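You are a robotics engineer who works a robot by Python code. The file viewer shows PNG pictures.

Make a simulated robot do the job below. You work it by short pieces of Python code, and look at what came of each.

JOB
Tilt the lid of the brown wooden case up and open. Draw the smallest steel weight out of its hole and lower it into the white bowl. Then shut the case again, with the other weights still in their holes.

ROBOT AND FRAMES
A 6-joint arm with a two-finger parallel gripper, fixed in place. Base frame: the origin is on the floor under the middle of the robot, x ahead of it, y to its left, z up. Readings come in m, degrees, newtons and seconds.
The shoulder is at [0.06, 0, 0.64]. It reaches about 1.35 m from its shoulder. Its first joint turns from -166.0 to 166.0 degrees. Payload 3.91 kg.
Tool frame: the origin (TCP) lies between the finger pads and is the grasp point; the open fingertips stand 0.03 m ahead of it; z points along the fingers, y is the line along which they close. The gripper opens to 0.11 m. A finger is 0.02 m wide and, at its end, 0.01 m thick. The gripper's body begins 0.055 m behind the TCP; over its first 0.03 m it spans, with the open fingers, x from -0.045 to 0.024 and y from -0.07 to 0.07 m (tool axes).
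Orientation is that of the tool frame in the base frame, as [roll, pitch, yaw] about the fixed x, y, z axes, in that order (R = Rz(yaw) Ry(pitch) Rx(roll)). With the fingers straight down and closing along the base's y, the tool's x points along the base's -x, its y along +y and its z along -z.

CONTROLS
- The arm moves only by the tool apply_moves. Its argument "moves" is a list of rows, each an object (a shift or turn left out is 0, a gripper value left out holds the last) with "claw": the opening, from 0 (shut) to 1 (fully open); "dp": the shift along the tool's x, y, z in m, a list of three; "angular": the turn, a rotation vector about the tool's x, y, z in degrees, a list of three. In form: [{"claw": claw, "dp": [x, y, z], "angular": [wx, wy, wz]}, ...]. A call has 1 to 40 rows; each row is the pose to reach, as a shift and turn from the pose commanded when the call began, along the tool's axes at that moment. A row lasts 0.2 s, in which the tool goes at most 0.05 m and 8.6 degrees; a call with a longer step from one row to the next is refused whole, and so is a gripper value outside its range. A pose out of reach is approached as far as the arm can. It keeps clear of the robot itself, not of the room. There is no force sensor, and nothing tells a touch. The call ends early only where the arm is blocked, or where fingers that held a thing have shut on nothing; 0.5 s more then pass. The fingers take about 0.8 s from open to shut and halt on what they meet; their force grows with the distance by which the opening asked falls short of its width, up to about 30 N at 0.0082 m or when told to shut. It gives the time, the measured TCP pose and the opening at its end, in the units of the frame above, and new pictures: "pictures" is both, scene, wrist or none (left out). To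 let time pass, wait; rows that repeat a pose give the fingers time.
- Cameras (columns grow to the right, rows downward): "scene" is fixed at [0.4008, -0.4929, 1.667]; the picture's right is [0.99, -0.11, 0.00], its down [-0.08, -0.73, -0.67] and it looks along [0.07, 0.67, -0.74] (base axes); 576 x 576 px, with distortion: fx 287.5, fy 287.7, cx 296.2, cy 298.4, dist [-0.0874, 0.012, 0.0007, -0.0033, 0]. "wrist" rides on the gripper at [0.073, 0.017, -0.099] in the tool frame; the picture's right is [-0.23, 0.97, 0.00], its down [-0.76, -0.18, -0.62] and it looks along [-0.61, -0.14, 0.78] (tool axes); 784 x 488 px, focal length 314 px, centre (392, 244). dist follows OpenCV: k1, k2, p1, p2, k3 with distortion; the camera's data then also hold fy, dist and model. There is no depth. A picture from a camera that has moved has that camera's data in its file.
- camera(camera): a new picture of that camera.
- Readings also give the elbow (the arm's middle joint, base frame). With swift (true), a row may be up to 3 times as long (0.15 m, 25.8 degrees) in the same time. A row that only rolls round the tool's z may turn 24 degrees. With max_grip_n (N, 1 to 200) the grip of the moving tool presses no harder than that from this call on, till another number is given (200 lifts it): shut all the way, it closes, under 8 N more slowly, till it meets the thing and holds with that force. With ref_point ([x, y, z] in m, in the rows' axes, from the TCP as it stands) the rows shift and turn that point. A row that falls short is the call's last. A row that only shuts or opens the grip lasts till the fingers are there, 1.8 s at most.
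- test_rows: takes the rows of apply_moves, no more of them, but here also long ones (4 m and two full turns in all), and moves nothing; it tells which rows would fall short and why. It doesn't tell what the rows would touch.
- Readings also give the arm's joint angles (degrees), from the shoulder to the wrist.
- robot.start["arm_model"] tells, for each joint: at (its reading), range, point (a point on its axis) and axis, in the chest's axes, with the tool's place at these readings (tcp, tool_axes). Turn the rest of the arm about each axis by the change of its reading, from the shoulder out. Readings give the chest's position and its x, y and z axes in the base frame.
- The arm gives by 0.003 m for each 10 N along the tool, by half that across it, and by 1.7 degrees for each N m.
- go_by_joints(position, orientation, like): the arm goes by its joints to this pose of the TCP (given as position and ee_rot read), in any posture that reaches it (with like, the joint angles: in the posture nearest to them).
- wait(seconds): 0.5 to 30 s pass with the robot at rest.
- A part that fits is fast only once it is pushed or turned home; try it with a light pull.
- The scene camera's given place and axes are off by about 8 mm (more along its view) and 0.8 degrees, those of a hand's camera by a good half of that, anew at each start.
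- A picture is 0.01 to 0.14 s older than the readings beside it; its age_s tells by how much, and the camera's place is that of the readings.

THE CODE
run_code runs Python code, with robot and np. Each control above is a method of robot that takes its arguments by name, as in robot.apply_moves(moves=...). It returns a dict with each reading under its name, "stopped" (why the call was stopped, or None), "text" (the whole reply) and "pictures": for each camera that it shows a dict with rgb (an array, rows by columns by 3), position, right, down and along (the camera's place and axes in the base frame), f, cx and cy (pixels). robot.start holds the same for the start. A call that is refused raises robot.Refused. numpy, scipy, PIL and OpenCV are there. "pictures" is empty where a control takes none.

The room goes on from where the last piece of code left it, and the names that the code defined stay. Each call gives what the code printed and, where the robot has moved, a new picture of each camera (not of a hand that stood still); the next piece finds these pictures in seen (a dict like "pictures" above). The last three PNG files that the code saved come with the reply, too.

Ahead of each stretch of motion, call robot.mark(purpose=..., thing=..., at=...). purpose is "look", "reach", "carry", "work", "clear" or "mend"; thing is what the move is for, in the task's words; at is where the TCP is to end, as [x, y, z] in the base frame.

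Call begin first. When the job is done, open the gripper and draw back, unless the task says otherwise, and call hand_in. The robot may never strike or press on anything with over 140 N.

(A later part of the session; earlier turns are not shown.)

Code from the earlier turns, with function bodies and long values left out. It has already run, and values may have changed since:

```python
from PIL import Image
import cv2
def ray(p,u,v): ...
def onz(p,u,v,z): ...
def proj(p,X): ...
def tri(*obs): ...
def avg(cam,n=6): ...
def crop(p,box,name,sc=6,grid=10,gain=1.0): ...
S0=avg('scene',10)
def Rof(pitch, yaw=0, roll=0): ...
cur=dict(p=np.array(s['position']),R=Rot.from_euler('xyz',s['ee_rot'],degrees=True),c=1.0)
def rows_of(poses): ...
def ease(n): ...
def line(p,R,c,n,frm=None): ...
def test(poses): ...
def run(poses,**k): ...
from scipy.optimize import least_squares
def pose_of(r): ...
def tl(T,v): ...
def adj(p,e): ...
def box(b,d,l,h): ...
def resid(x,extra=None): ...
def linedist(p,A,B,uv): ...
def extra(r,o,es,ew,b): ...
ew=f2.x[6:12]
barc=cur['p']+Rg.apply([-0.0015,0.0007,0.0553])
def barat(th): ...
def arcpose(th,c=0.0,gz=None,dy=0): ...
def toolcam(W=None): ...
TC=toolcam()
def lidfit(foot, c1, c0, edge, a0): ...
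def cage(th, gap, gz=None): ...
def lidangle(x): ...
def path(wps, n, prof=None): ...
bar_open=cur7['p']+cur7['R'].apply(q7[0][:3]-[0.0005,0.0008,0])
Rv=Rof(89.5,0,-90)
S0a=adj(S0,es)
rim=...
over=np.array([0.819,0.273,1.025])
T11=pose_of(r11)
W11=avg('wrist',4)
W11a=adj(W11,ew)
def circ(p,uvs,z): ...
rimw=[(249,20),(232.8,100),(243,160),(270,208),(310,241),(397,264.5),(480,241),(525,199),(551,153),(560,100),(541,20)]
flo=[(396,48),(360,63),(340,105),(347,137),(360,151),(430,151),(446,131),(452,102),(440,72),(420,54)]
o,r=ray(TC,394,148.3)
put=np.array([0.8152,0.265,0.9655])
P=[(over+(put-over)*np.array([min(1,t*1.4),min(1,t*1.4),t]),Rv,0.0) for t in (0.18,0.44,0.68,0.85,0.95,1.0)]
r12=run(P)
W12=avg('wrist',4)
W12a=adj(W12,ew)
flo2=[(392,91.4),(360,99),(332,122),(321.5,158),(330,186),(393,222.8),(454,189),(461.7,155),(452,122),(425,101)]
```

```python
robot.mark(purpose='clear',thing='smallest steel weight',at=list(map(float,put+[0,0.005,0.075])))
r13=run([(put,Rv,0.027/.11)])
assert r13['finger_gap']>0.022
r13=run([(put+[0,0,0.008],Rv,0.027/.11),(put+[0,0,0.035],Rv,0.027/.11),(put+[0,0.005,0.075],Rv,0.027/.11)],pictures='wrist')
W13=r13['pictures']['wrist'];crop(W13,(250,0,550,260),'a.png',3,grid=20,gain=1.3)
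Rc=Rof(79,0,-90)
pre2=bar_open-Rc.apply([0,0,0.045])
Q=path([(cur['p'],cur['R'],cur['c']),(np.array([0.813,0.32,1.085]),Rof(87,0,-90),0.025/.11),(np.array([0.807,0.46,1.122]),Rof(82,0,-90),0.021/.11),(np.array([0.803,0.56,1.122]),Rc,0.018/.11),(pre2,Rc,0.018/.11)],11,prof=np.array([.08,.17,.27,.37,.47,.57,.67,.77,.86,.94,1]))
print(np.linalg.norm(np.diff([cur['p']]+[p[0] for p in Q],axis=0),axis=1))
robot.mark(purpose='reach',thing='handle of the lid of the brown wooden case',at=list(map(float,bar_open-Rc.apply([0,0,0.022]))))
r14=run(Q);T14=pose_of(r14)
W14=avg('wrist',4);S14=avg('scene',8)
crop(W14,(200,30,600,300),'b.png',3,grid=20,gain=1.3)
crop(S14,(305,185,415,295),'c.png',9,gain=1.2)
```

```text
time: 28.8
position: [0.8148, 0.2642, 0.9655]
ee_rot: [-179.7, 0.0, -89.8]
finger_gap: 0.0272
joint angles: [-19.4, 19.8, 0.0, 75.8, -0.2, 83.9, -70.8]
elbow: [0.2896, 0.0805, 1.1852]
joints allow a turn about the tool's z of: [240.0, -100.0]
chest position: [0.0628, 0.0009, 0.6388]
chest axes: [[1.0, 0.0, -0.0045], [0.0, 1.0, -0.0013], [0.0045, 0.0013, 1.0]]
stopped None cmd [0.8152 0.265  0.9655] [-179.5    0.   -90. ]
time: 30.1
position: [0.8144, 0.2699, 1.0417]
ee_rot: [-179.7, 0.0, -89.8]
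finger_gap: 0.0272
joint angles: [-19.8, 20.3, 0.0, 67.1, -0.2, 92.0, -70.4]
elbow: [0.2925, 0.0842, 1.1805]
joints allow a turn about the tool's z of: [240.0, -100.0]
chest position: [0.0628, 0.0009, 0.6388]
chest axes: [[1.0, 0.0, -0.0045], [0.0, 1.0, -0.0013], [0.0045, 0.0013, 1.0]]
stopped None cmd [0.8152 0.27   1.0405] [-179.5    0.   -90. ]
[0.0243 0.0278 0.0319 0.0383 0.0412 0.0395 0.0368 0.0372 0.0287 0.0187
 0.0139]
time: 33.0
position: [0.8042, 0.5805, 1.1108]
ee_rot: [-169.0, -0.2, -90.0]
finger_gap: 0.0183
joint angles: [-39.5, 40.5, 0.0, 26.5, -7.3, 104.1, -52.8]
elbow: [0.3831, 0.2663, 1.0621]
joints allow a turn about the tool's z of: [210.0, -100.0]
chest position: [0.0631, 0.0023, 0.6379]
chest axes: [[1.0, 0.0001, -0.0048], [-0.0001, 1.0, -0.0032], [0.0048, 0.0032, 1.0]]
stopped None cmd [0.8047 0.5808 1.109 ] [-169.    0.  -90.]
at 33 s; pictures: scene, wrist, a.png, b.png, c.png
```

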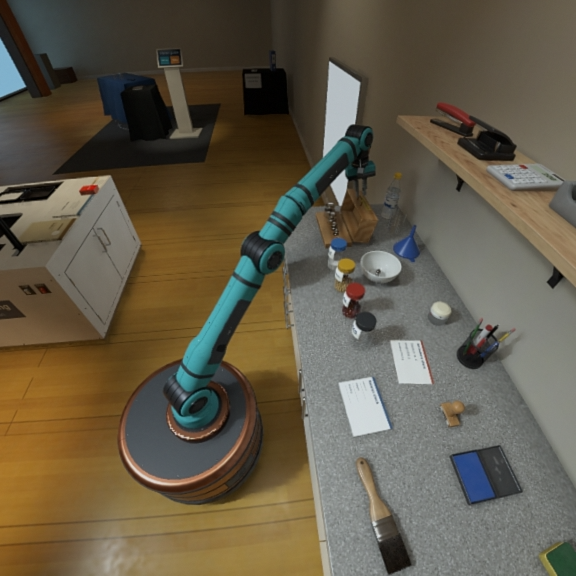

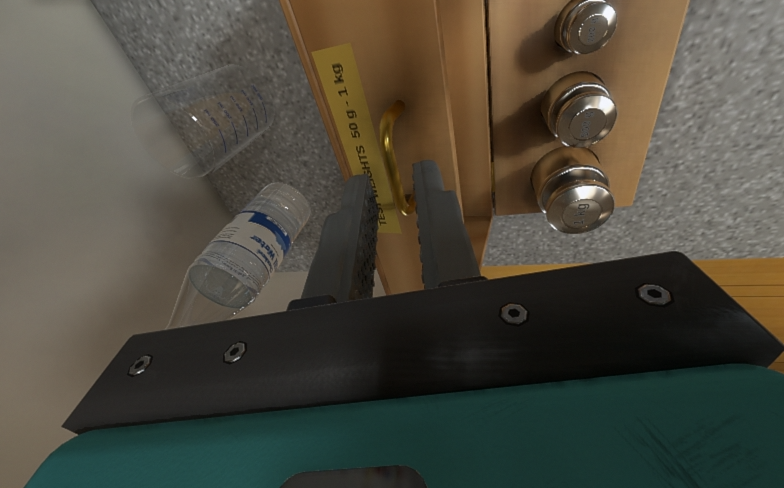

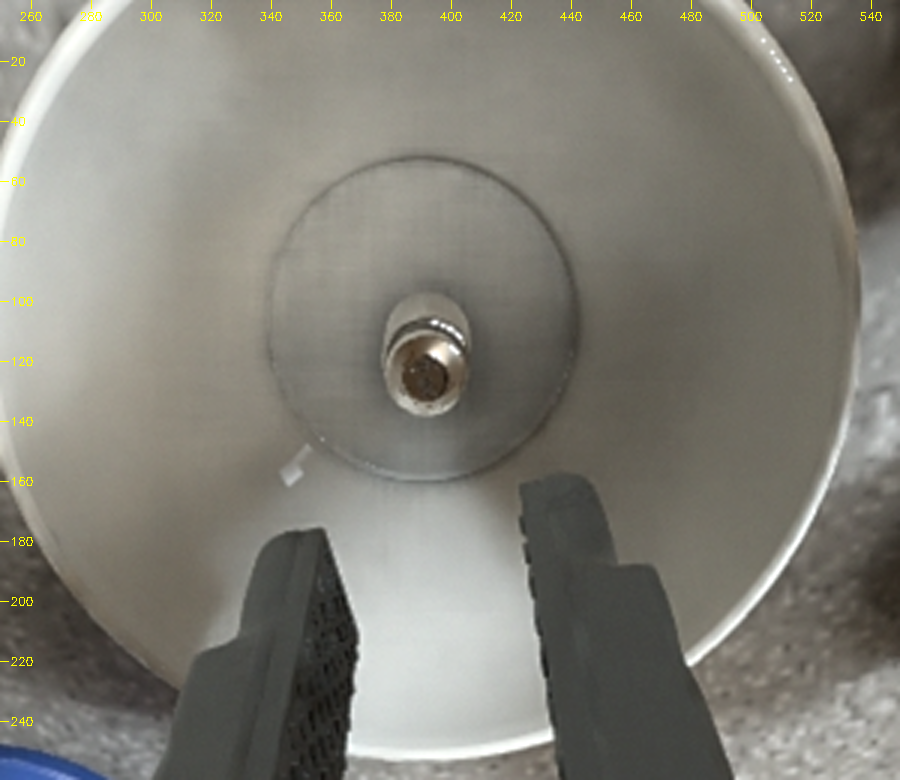

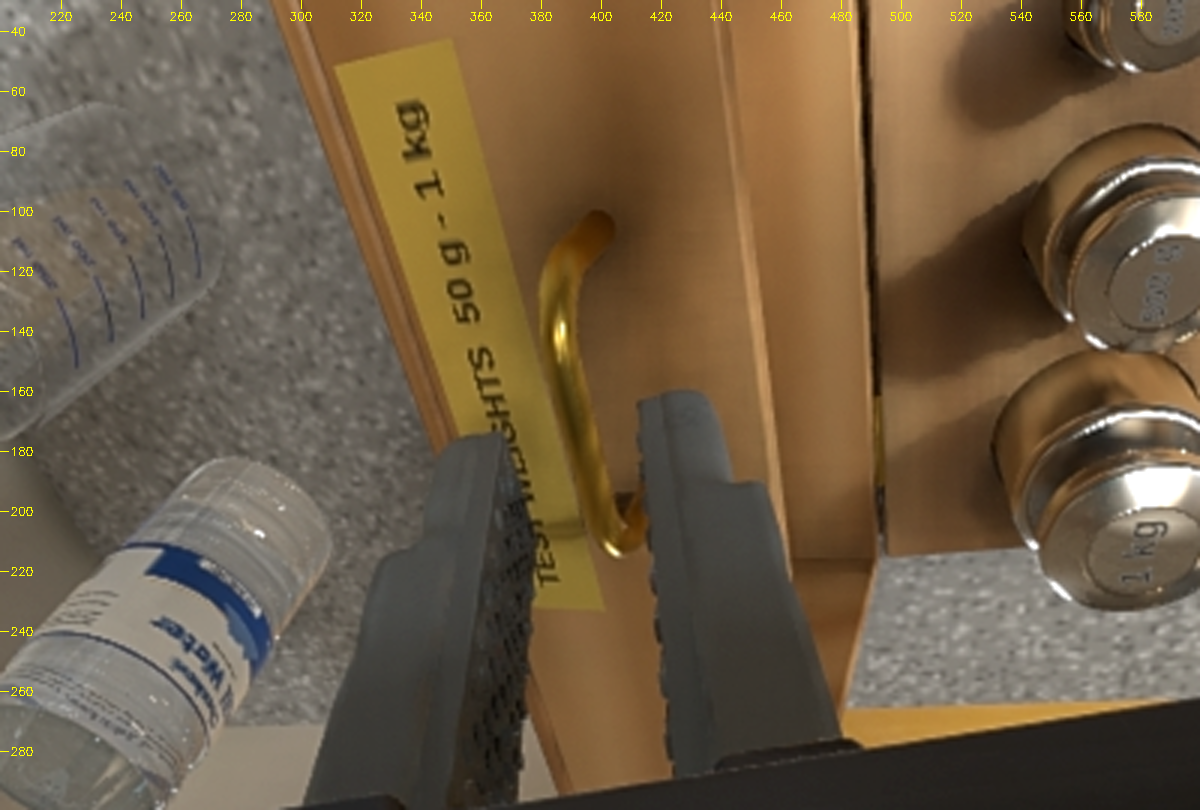

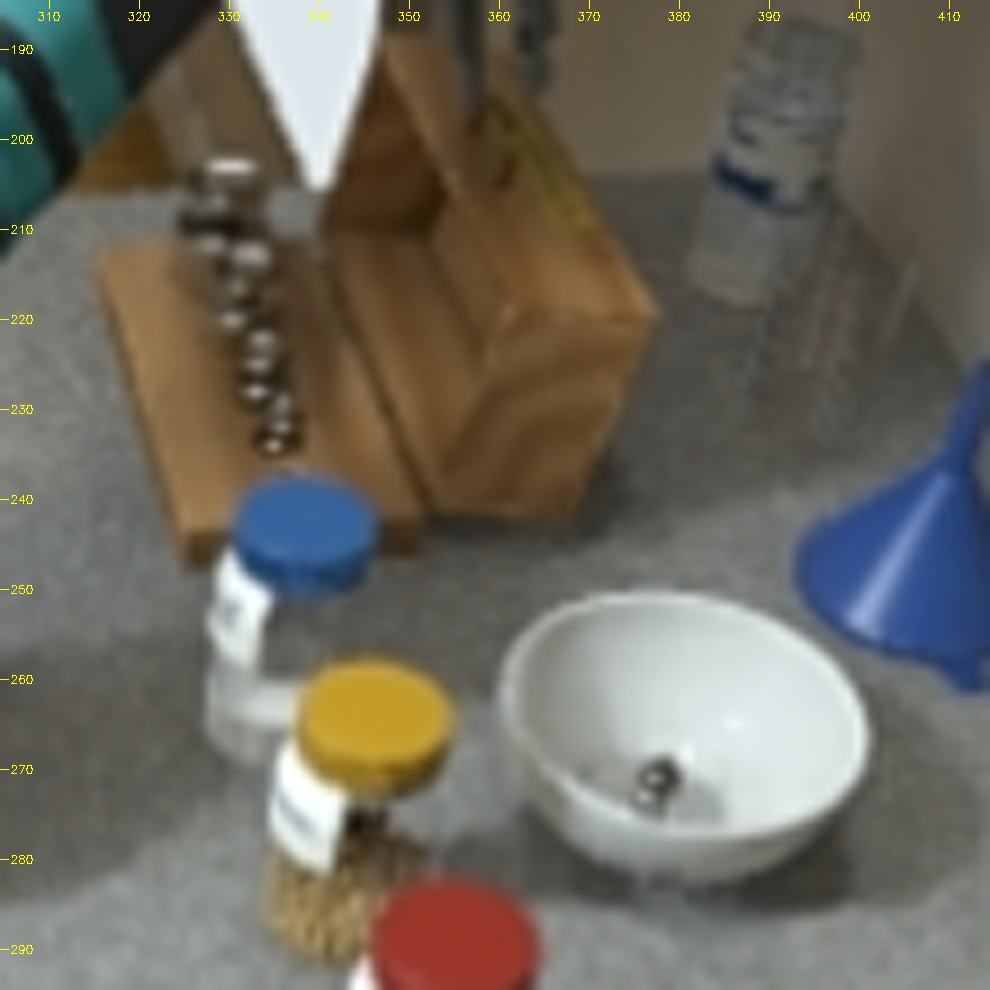

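```python
q=lidfit((398.5,105.5),(311.2,51.5),(350.5,42.3),[(438.5,40),(451.5,140)],-21);print(q)
assert q[1]<4 and abs(q[0][1])<0.003 and abs(q[0][2]-0.045)<0.004
bo=cur['p']+Rc.apply(q[0][:3]-[0.0005,0.0008,0]);print(bo)
H2=np.array([0.7625,0.5809,0.936]);bc=barc+[0.0003,0,0]
pol=lambda v:(np.degrees(np.arctan2(v[2],-v[0])),np.hypot(v[0],v[2]))
(a1,R1),(a0,R0)=pol(bo-H2),pol(bc-H2);print(a1,R1,a0,R0)
def shut(t,c=0.0):
    a=np.radians(a1+(a0-a1)*t);R=R1+(R0-R1)*t;Rr=Rof(79+(34-79)*t,0,-90)
    return (H2+[-R*np.cos(a),0,R*np.sin(a)]-Rr.apply([0,0,0.022]),Rr,c)
g2=shut(0)[0]
r15=run(line(g2,Rc,0.017/.11,3)+[(g2,Rc,0.0)],max_grip_n=8)
if r15['stopped'] is None and 0.004<r15['finger_gap']<0.008:
    ts=[.025,.07,.13,.2,.275,.35,.425,.5,.575,.65,.72,.785,.845,.895,.935,.965,.987,1.0]
    robot.mark(purpose='work',thing='lid of the brown wooden case',at=list(map(float,shut(1)[0])))
    r16=run([shut(t) for t in ts])
W16=avg('wrist',4);S16=avg('scene',8)
crop(W16,(200,60,600,330),'a.png',3,grid=20,gain=1.3)
crop(S16,(290,180,410,300),'c.png',8,gain=1.2)
```

```text
(array([  0.0001,   0.0005,   0.0439, -21.1197,   0.0256]), np.float64(0.6803943643953364))
[0.8134 0.5812 1.066 ]
111.38145546493628 0.13958825043394543 8.998927830983193 0.13834298079176177
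time: 34.9
position: [0.8087, 0.5808, 1.0882]
ee_rot: [-169.1, -0.1, -90.2]
finger_gap: 0.0059
joint angles: [-39.4, 39.0, 0.0, 31.6, -7.0, 100.6, -52.2]
elbow: [0.3767, 0.2613, 1.0723]
joints allow a turn about the tool's z of: [220.0, -110.0]
chest position: [0.063, 0.0023, 0.6379]
chest axes: [[1.0, 0.0, -0.0047], [0.0, 1.0, -0.0031], [0.0047, 0.0031, 1.0]]
stopped None cmd [0.8092 0.5809 1.0876] [-169.    0.  -90.]
time: 39.0
position: [0.607, 0.5803, 0.9709]
ee_rot: [-123.9, -0.2, -89.5]
finger_gap: 0.0059
joint angles: [-57.0, 10.4, 0.0, 97.7, -61.0, 52.6, -2.4]
elbow: [0.1436, 0.129, 1.2144]
joints allow a turn about the tool's z of: [170.0, -170.0]
chest position: [0.0631, 0.0022, 0.6385]
chest axes: [[1.0, -0.0001, -0.0029], [0.0, 1.0, -0.0027], [0.0029, 0.0027, 1.0]]
stopped None cmd [0.6076 0.5809 0.9699] [-124.    0.  -90.]
at 39 s; pictures: scene, wrist, a.png, c.png
```

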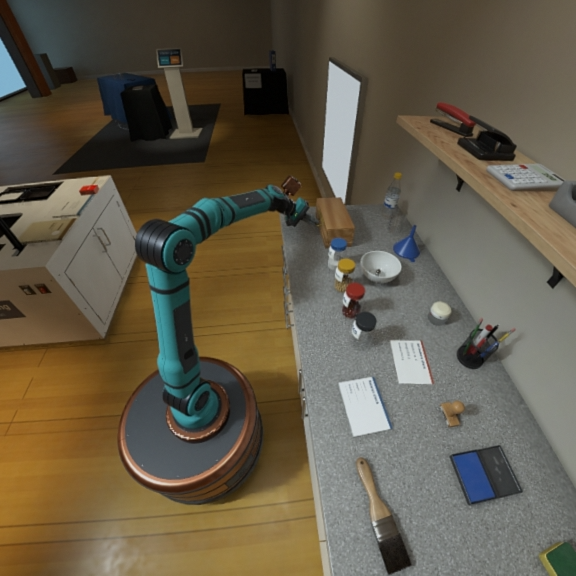

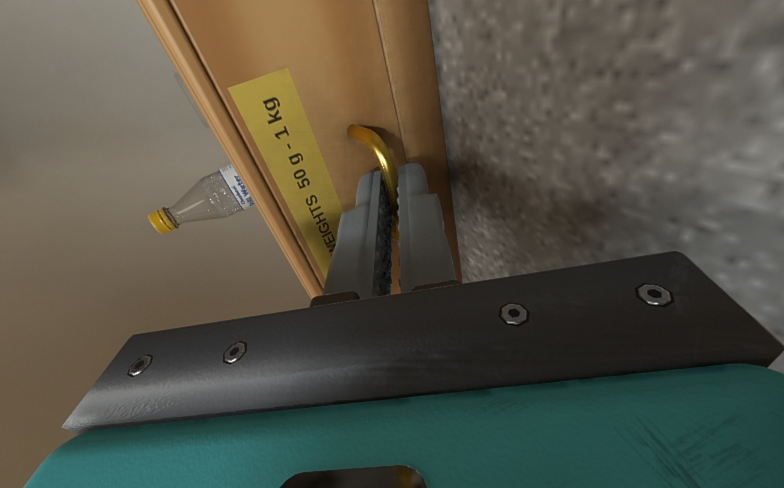

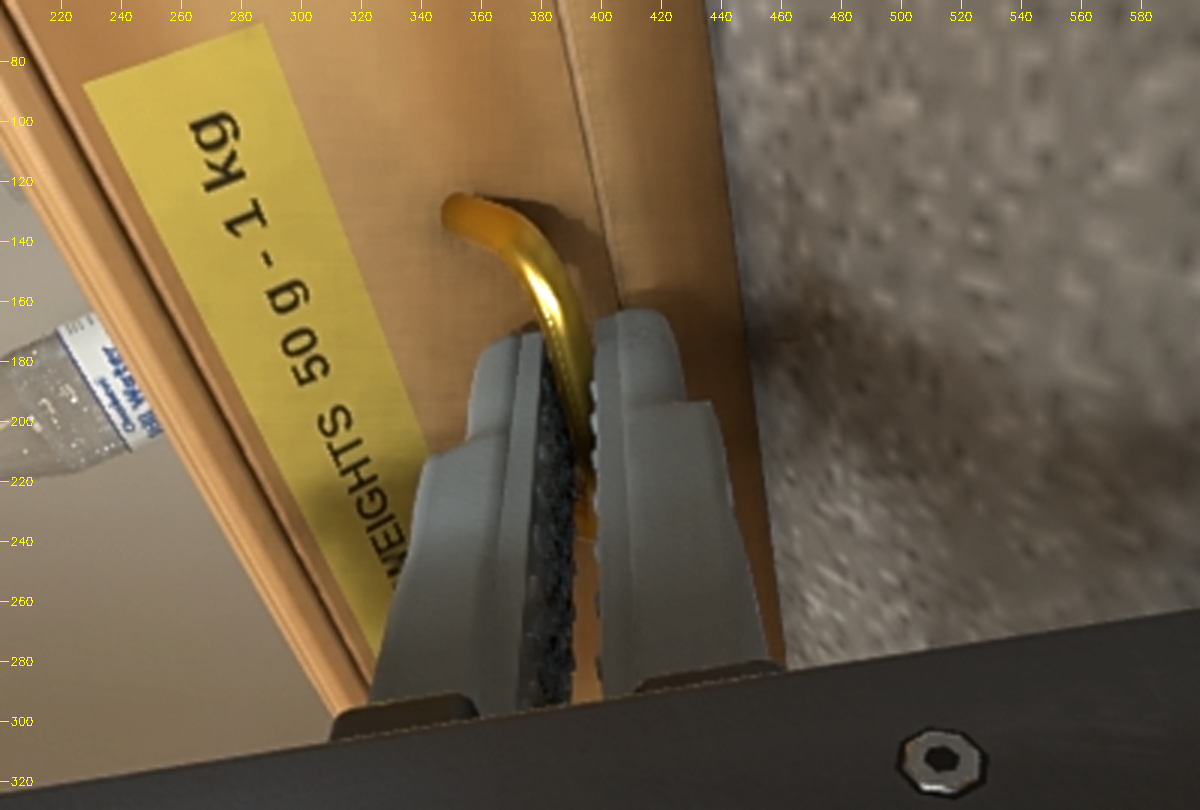

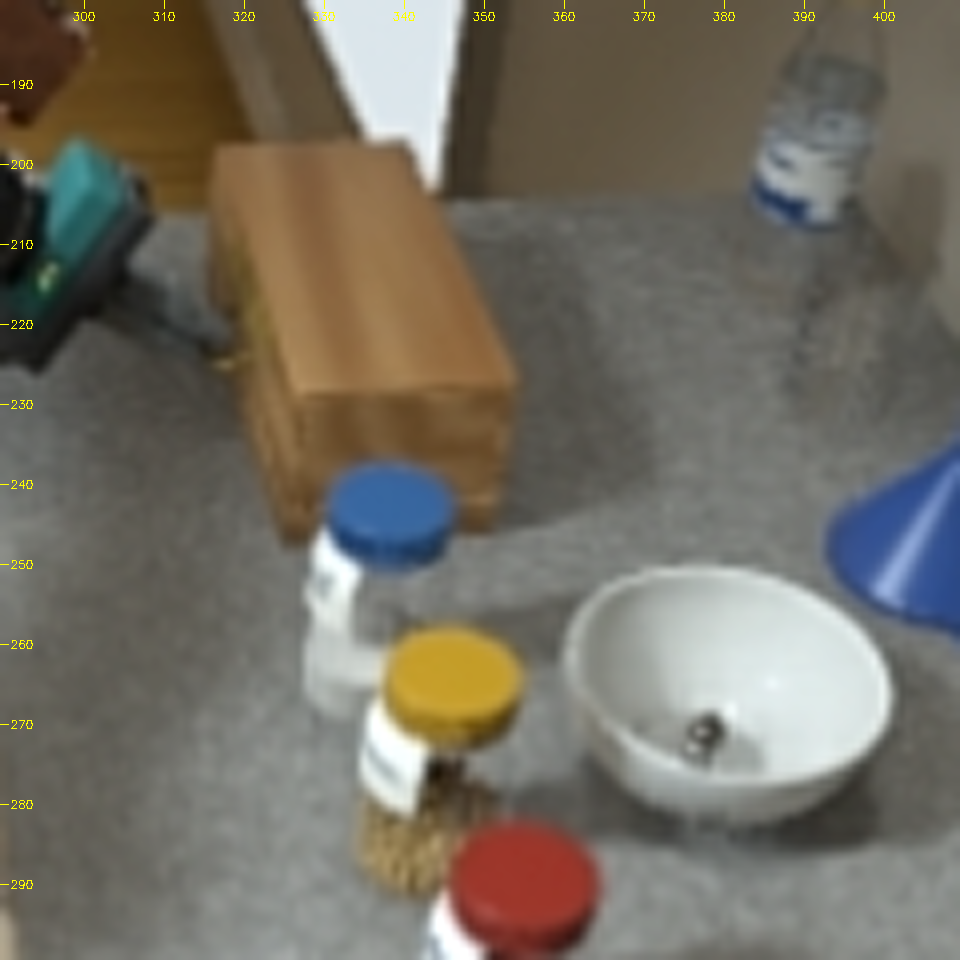

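```python
p0=cur['p'].copy();Rr=cur['R'];zt=Rr.apply([0,0,1.])
end=p0-0.15*zt+[0,0,0.02]
robot.mark(purpose='clear',thing='lid of the brown wooden case',at=list(map(float,end)))
P=[(p0,Rr,0.017/.11),(p0-0.01*zt,Rr,0.017/.11),(p0-0.032*zt,Rr,0.02/.11),(p0-0.065*zt+[0,0,.004],Rr,0.4),(p0-0.10*zt+[0,0,.01],Rr,0.65),(p0-0.132*zt+[0,0,.016],Rr,0.87),(end,Rr,1.0)]
r17=run(P)
W17=avg('wrist',4);S17=avg('scene',8)
a=np.hstack([S0['rgb'][150:576,270:576],S17['rgb'][150:576,270:576]])
Image.fromarray(cv2.resize(a,None,fx=2.4,fy=2.4,interpolation=cv2.INTER_CUBIC)).save('a.png')
```

```text
time: 41.3
position: [0.4812, 0.5788, 1.0767]
ee_rot: [-123.9, 0.0, -89.9]
finger_gap: 0.1098
joint angles: [-66.6, 3.2, 0.0, 95.5, -56.8, 65.5, -5.7]
elbow: [0.0916, 0.0731, 1.2286]
joints allow a turn about the tool's z of: [170.0, -160.0]
chest position: [0.0607, 0.0009, 0.6395]
chest axes: [[1.0, 0.0, -0.002], [0.0, 1.0, -0.0022], [0.002, 0.0022, 1.0]]
stopped None cmd [0.4833 0.5809 1.0738] [-124.    0.  -90.]
at 41 s; pictures: scene, wrist, a.png
```

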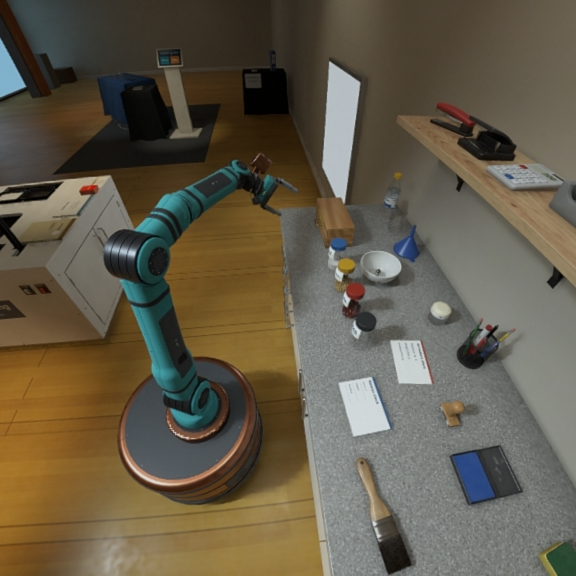

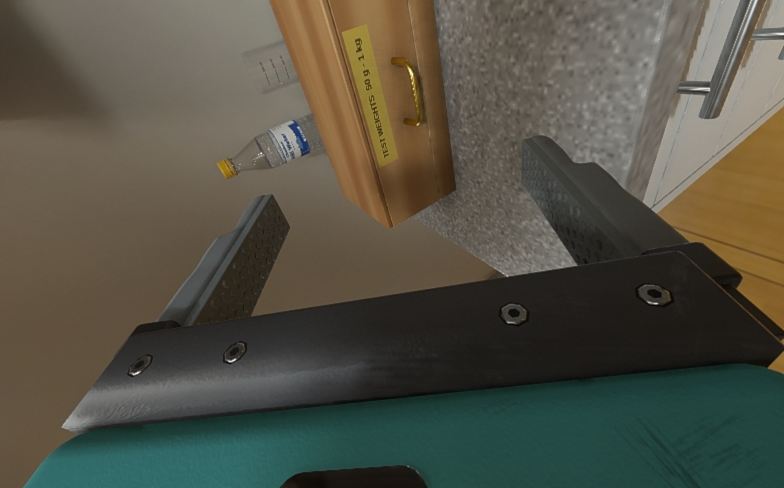

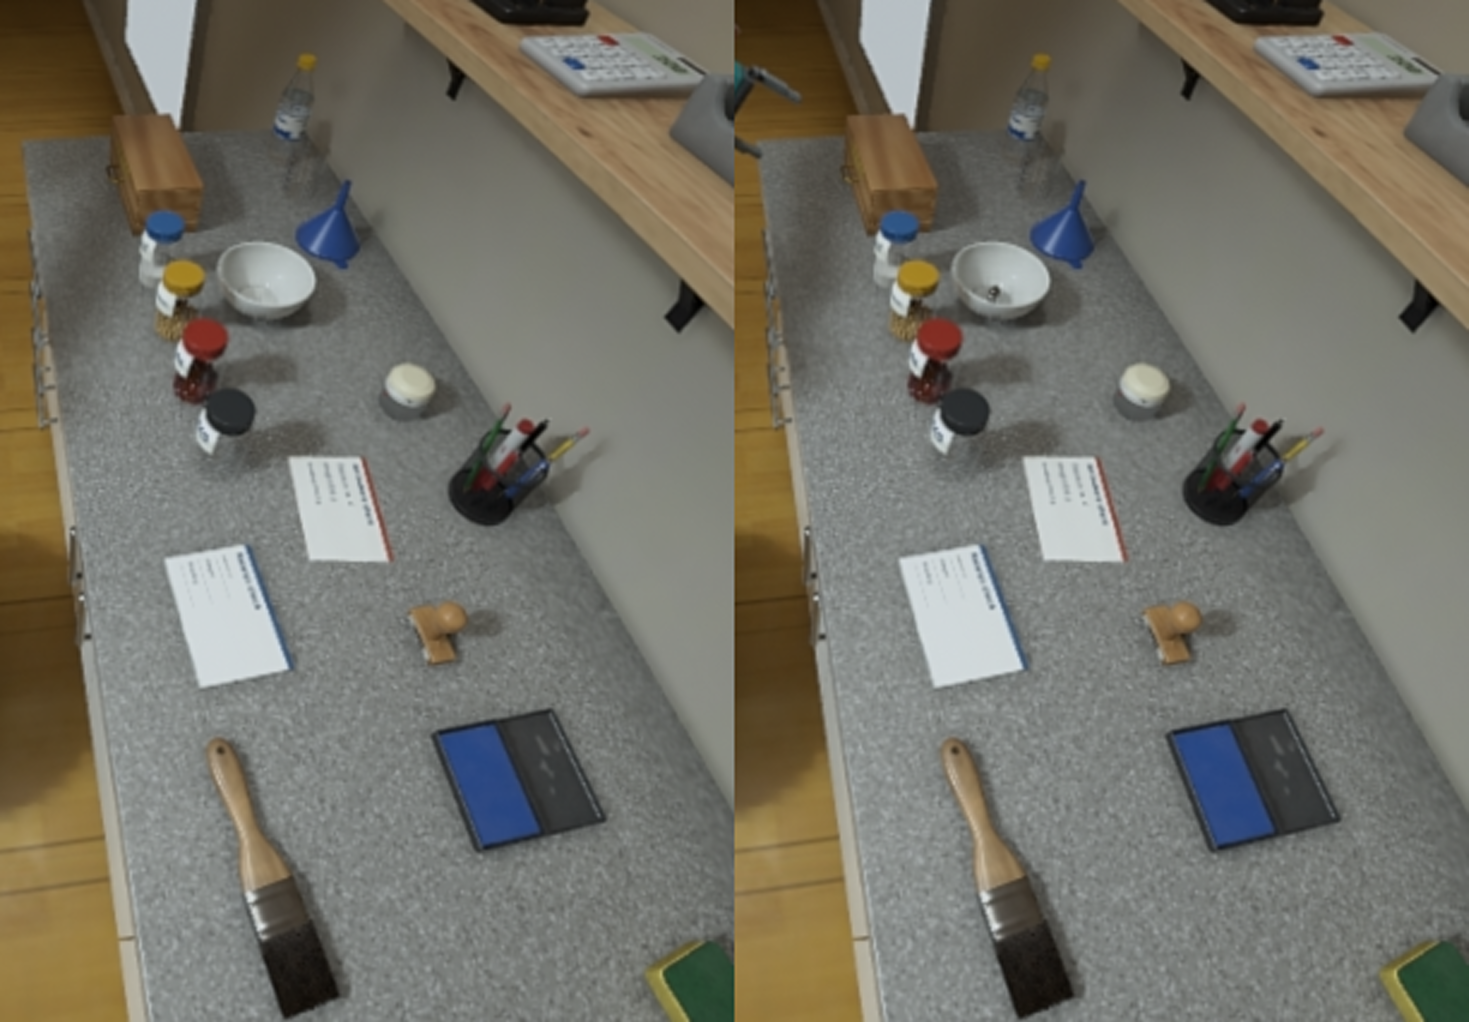

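Request:
hand_in()

```text
Handed in.
```

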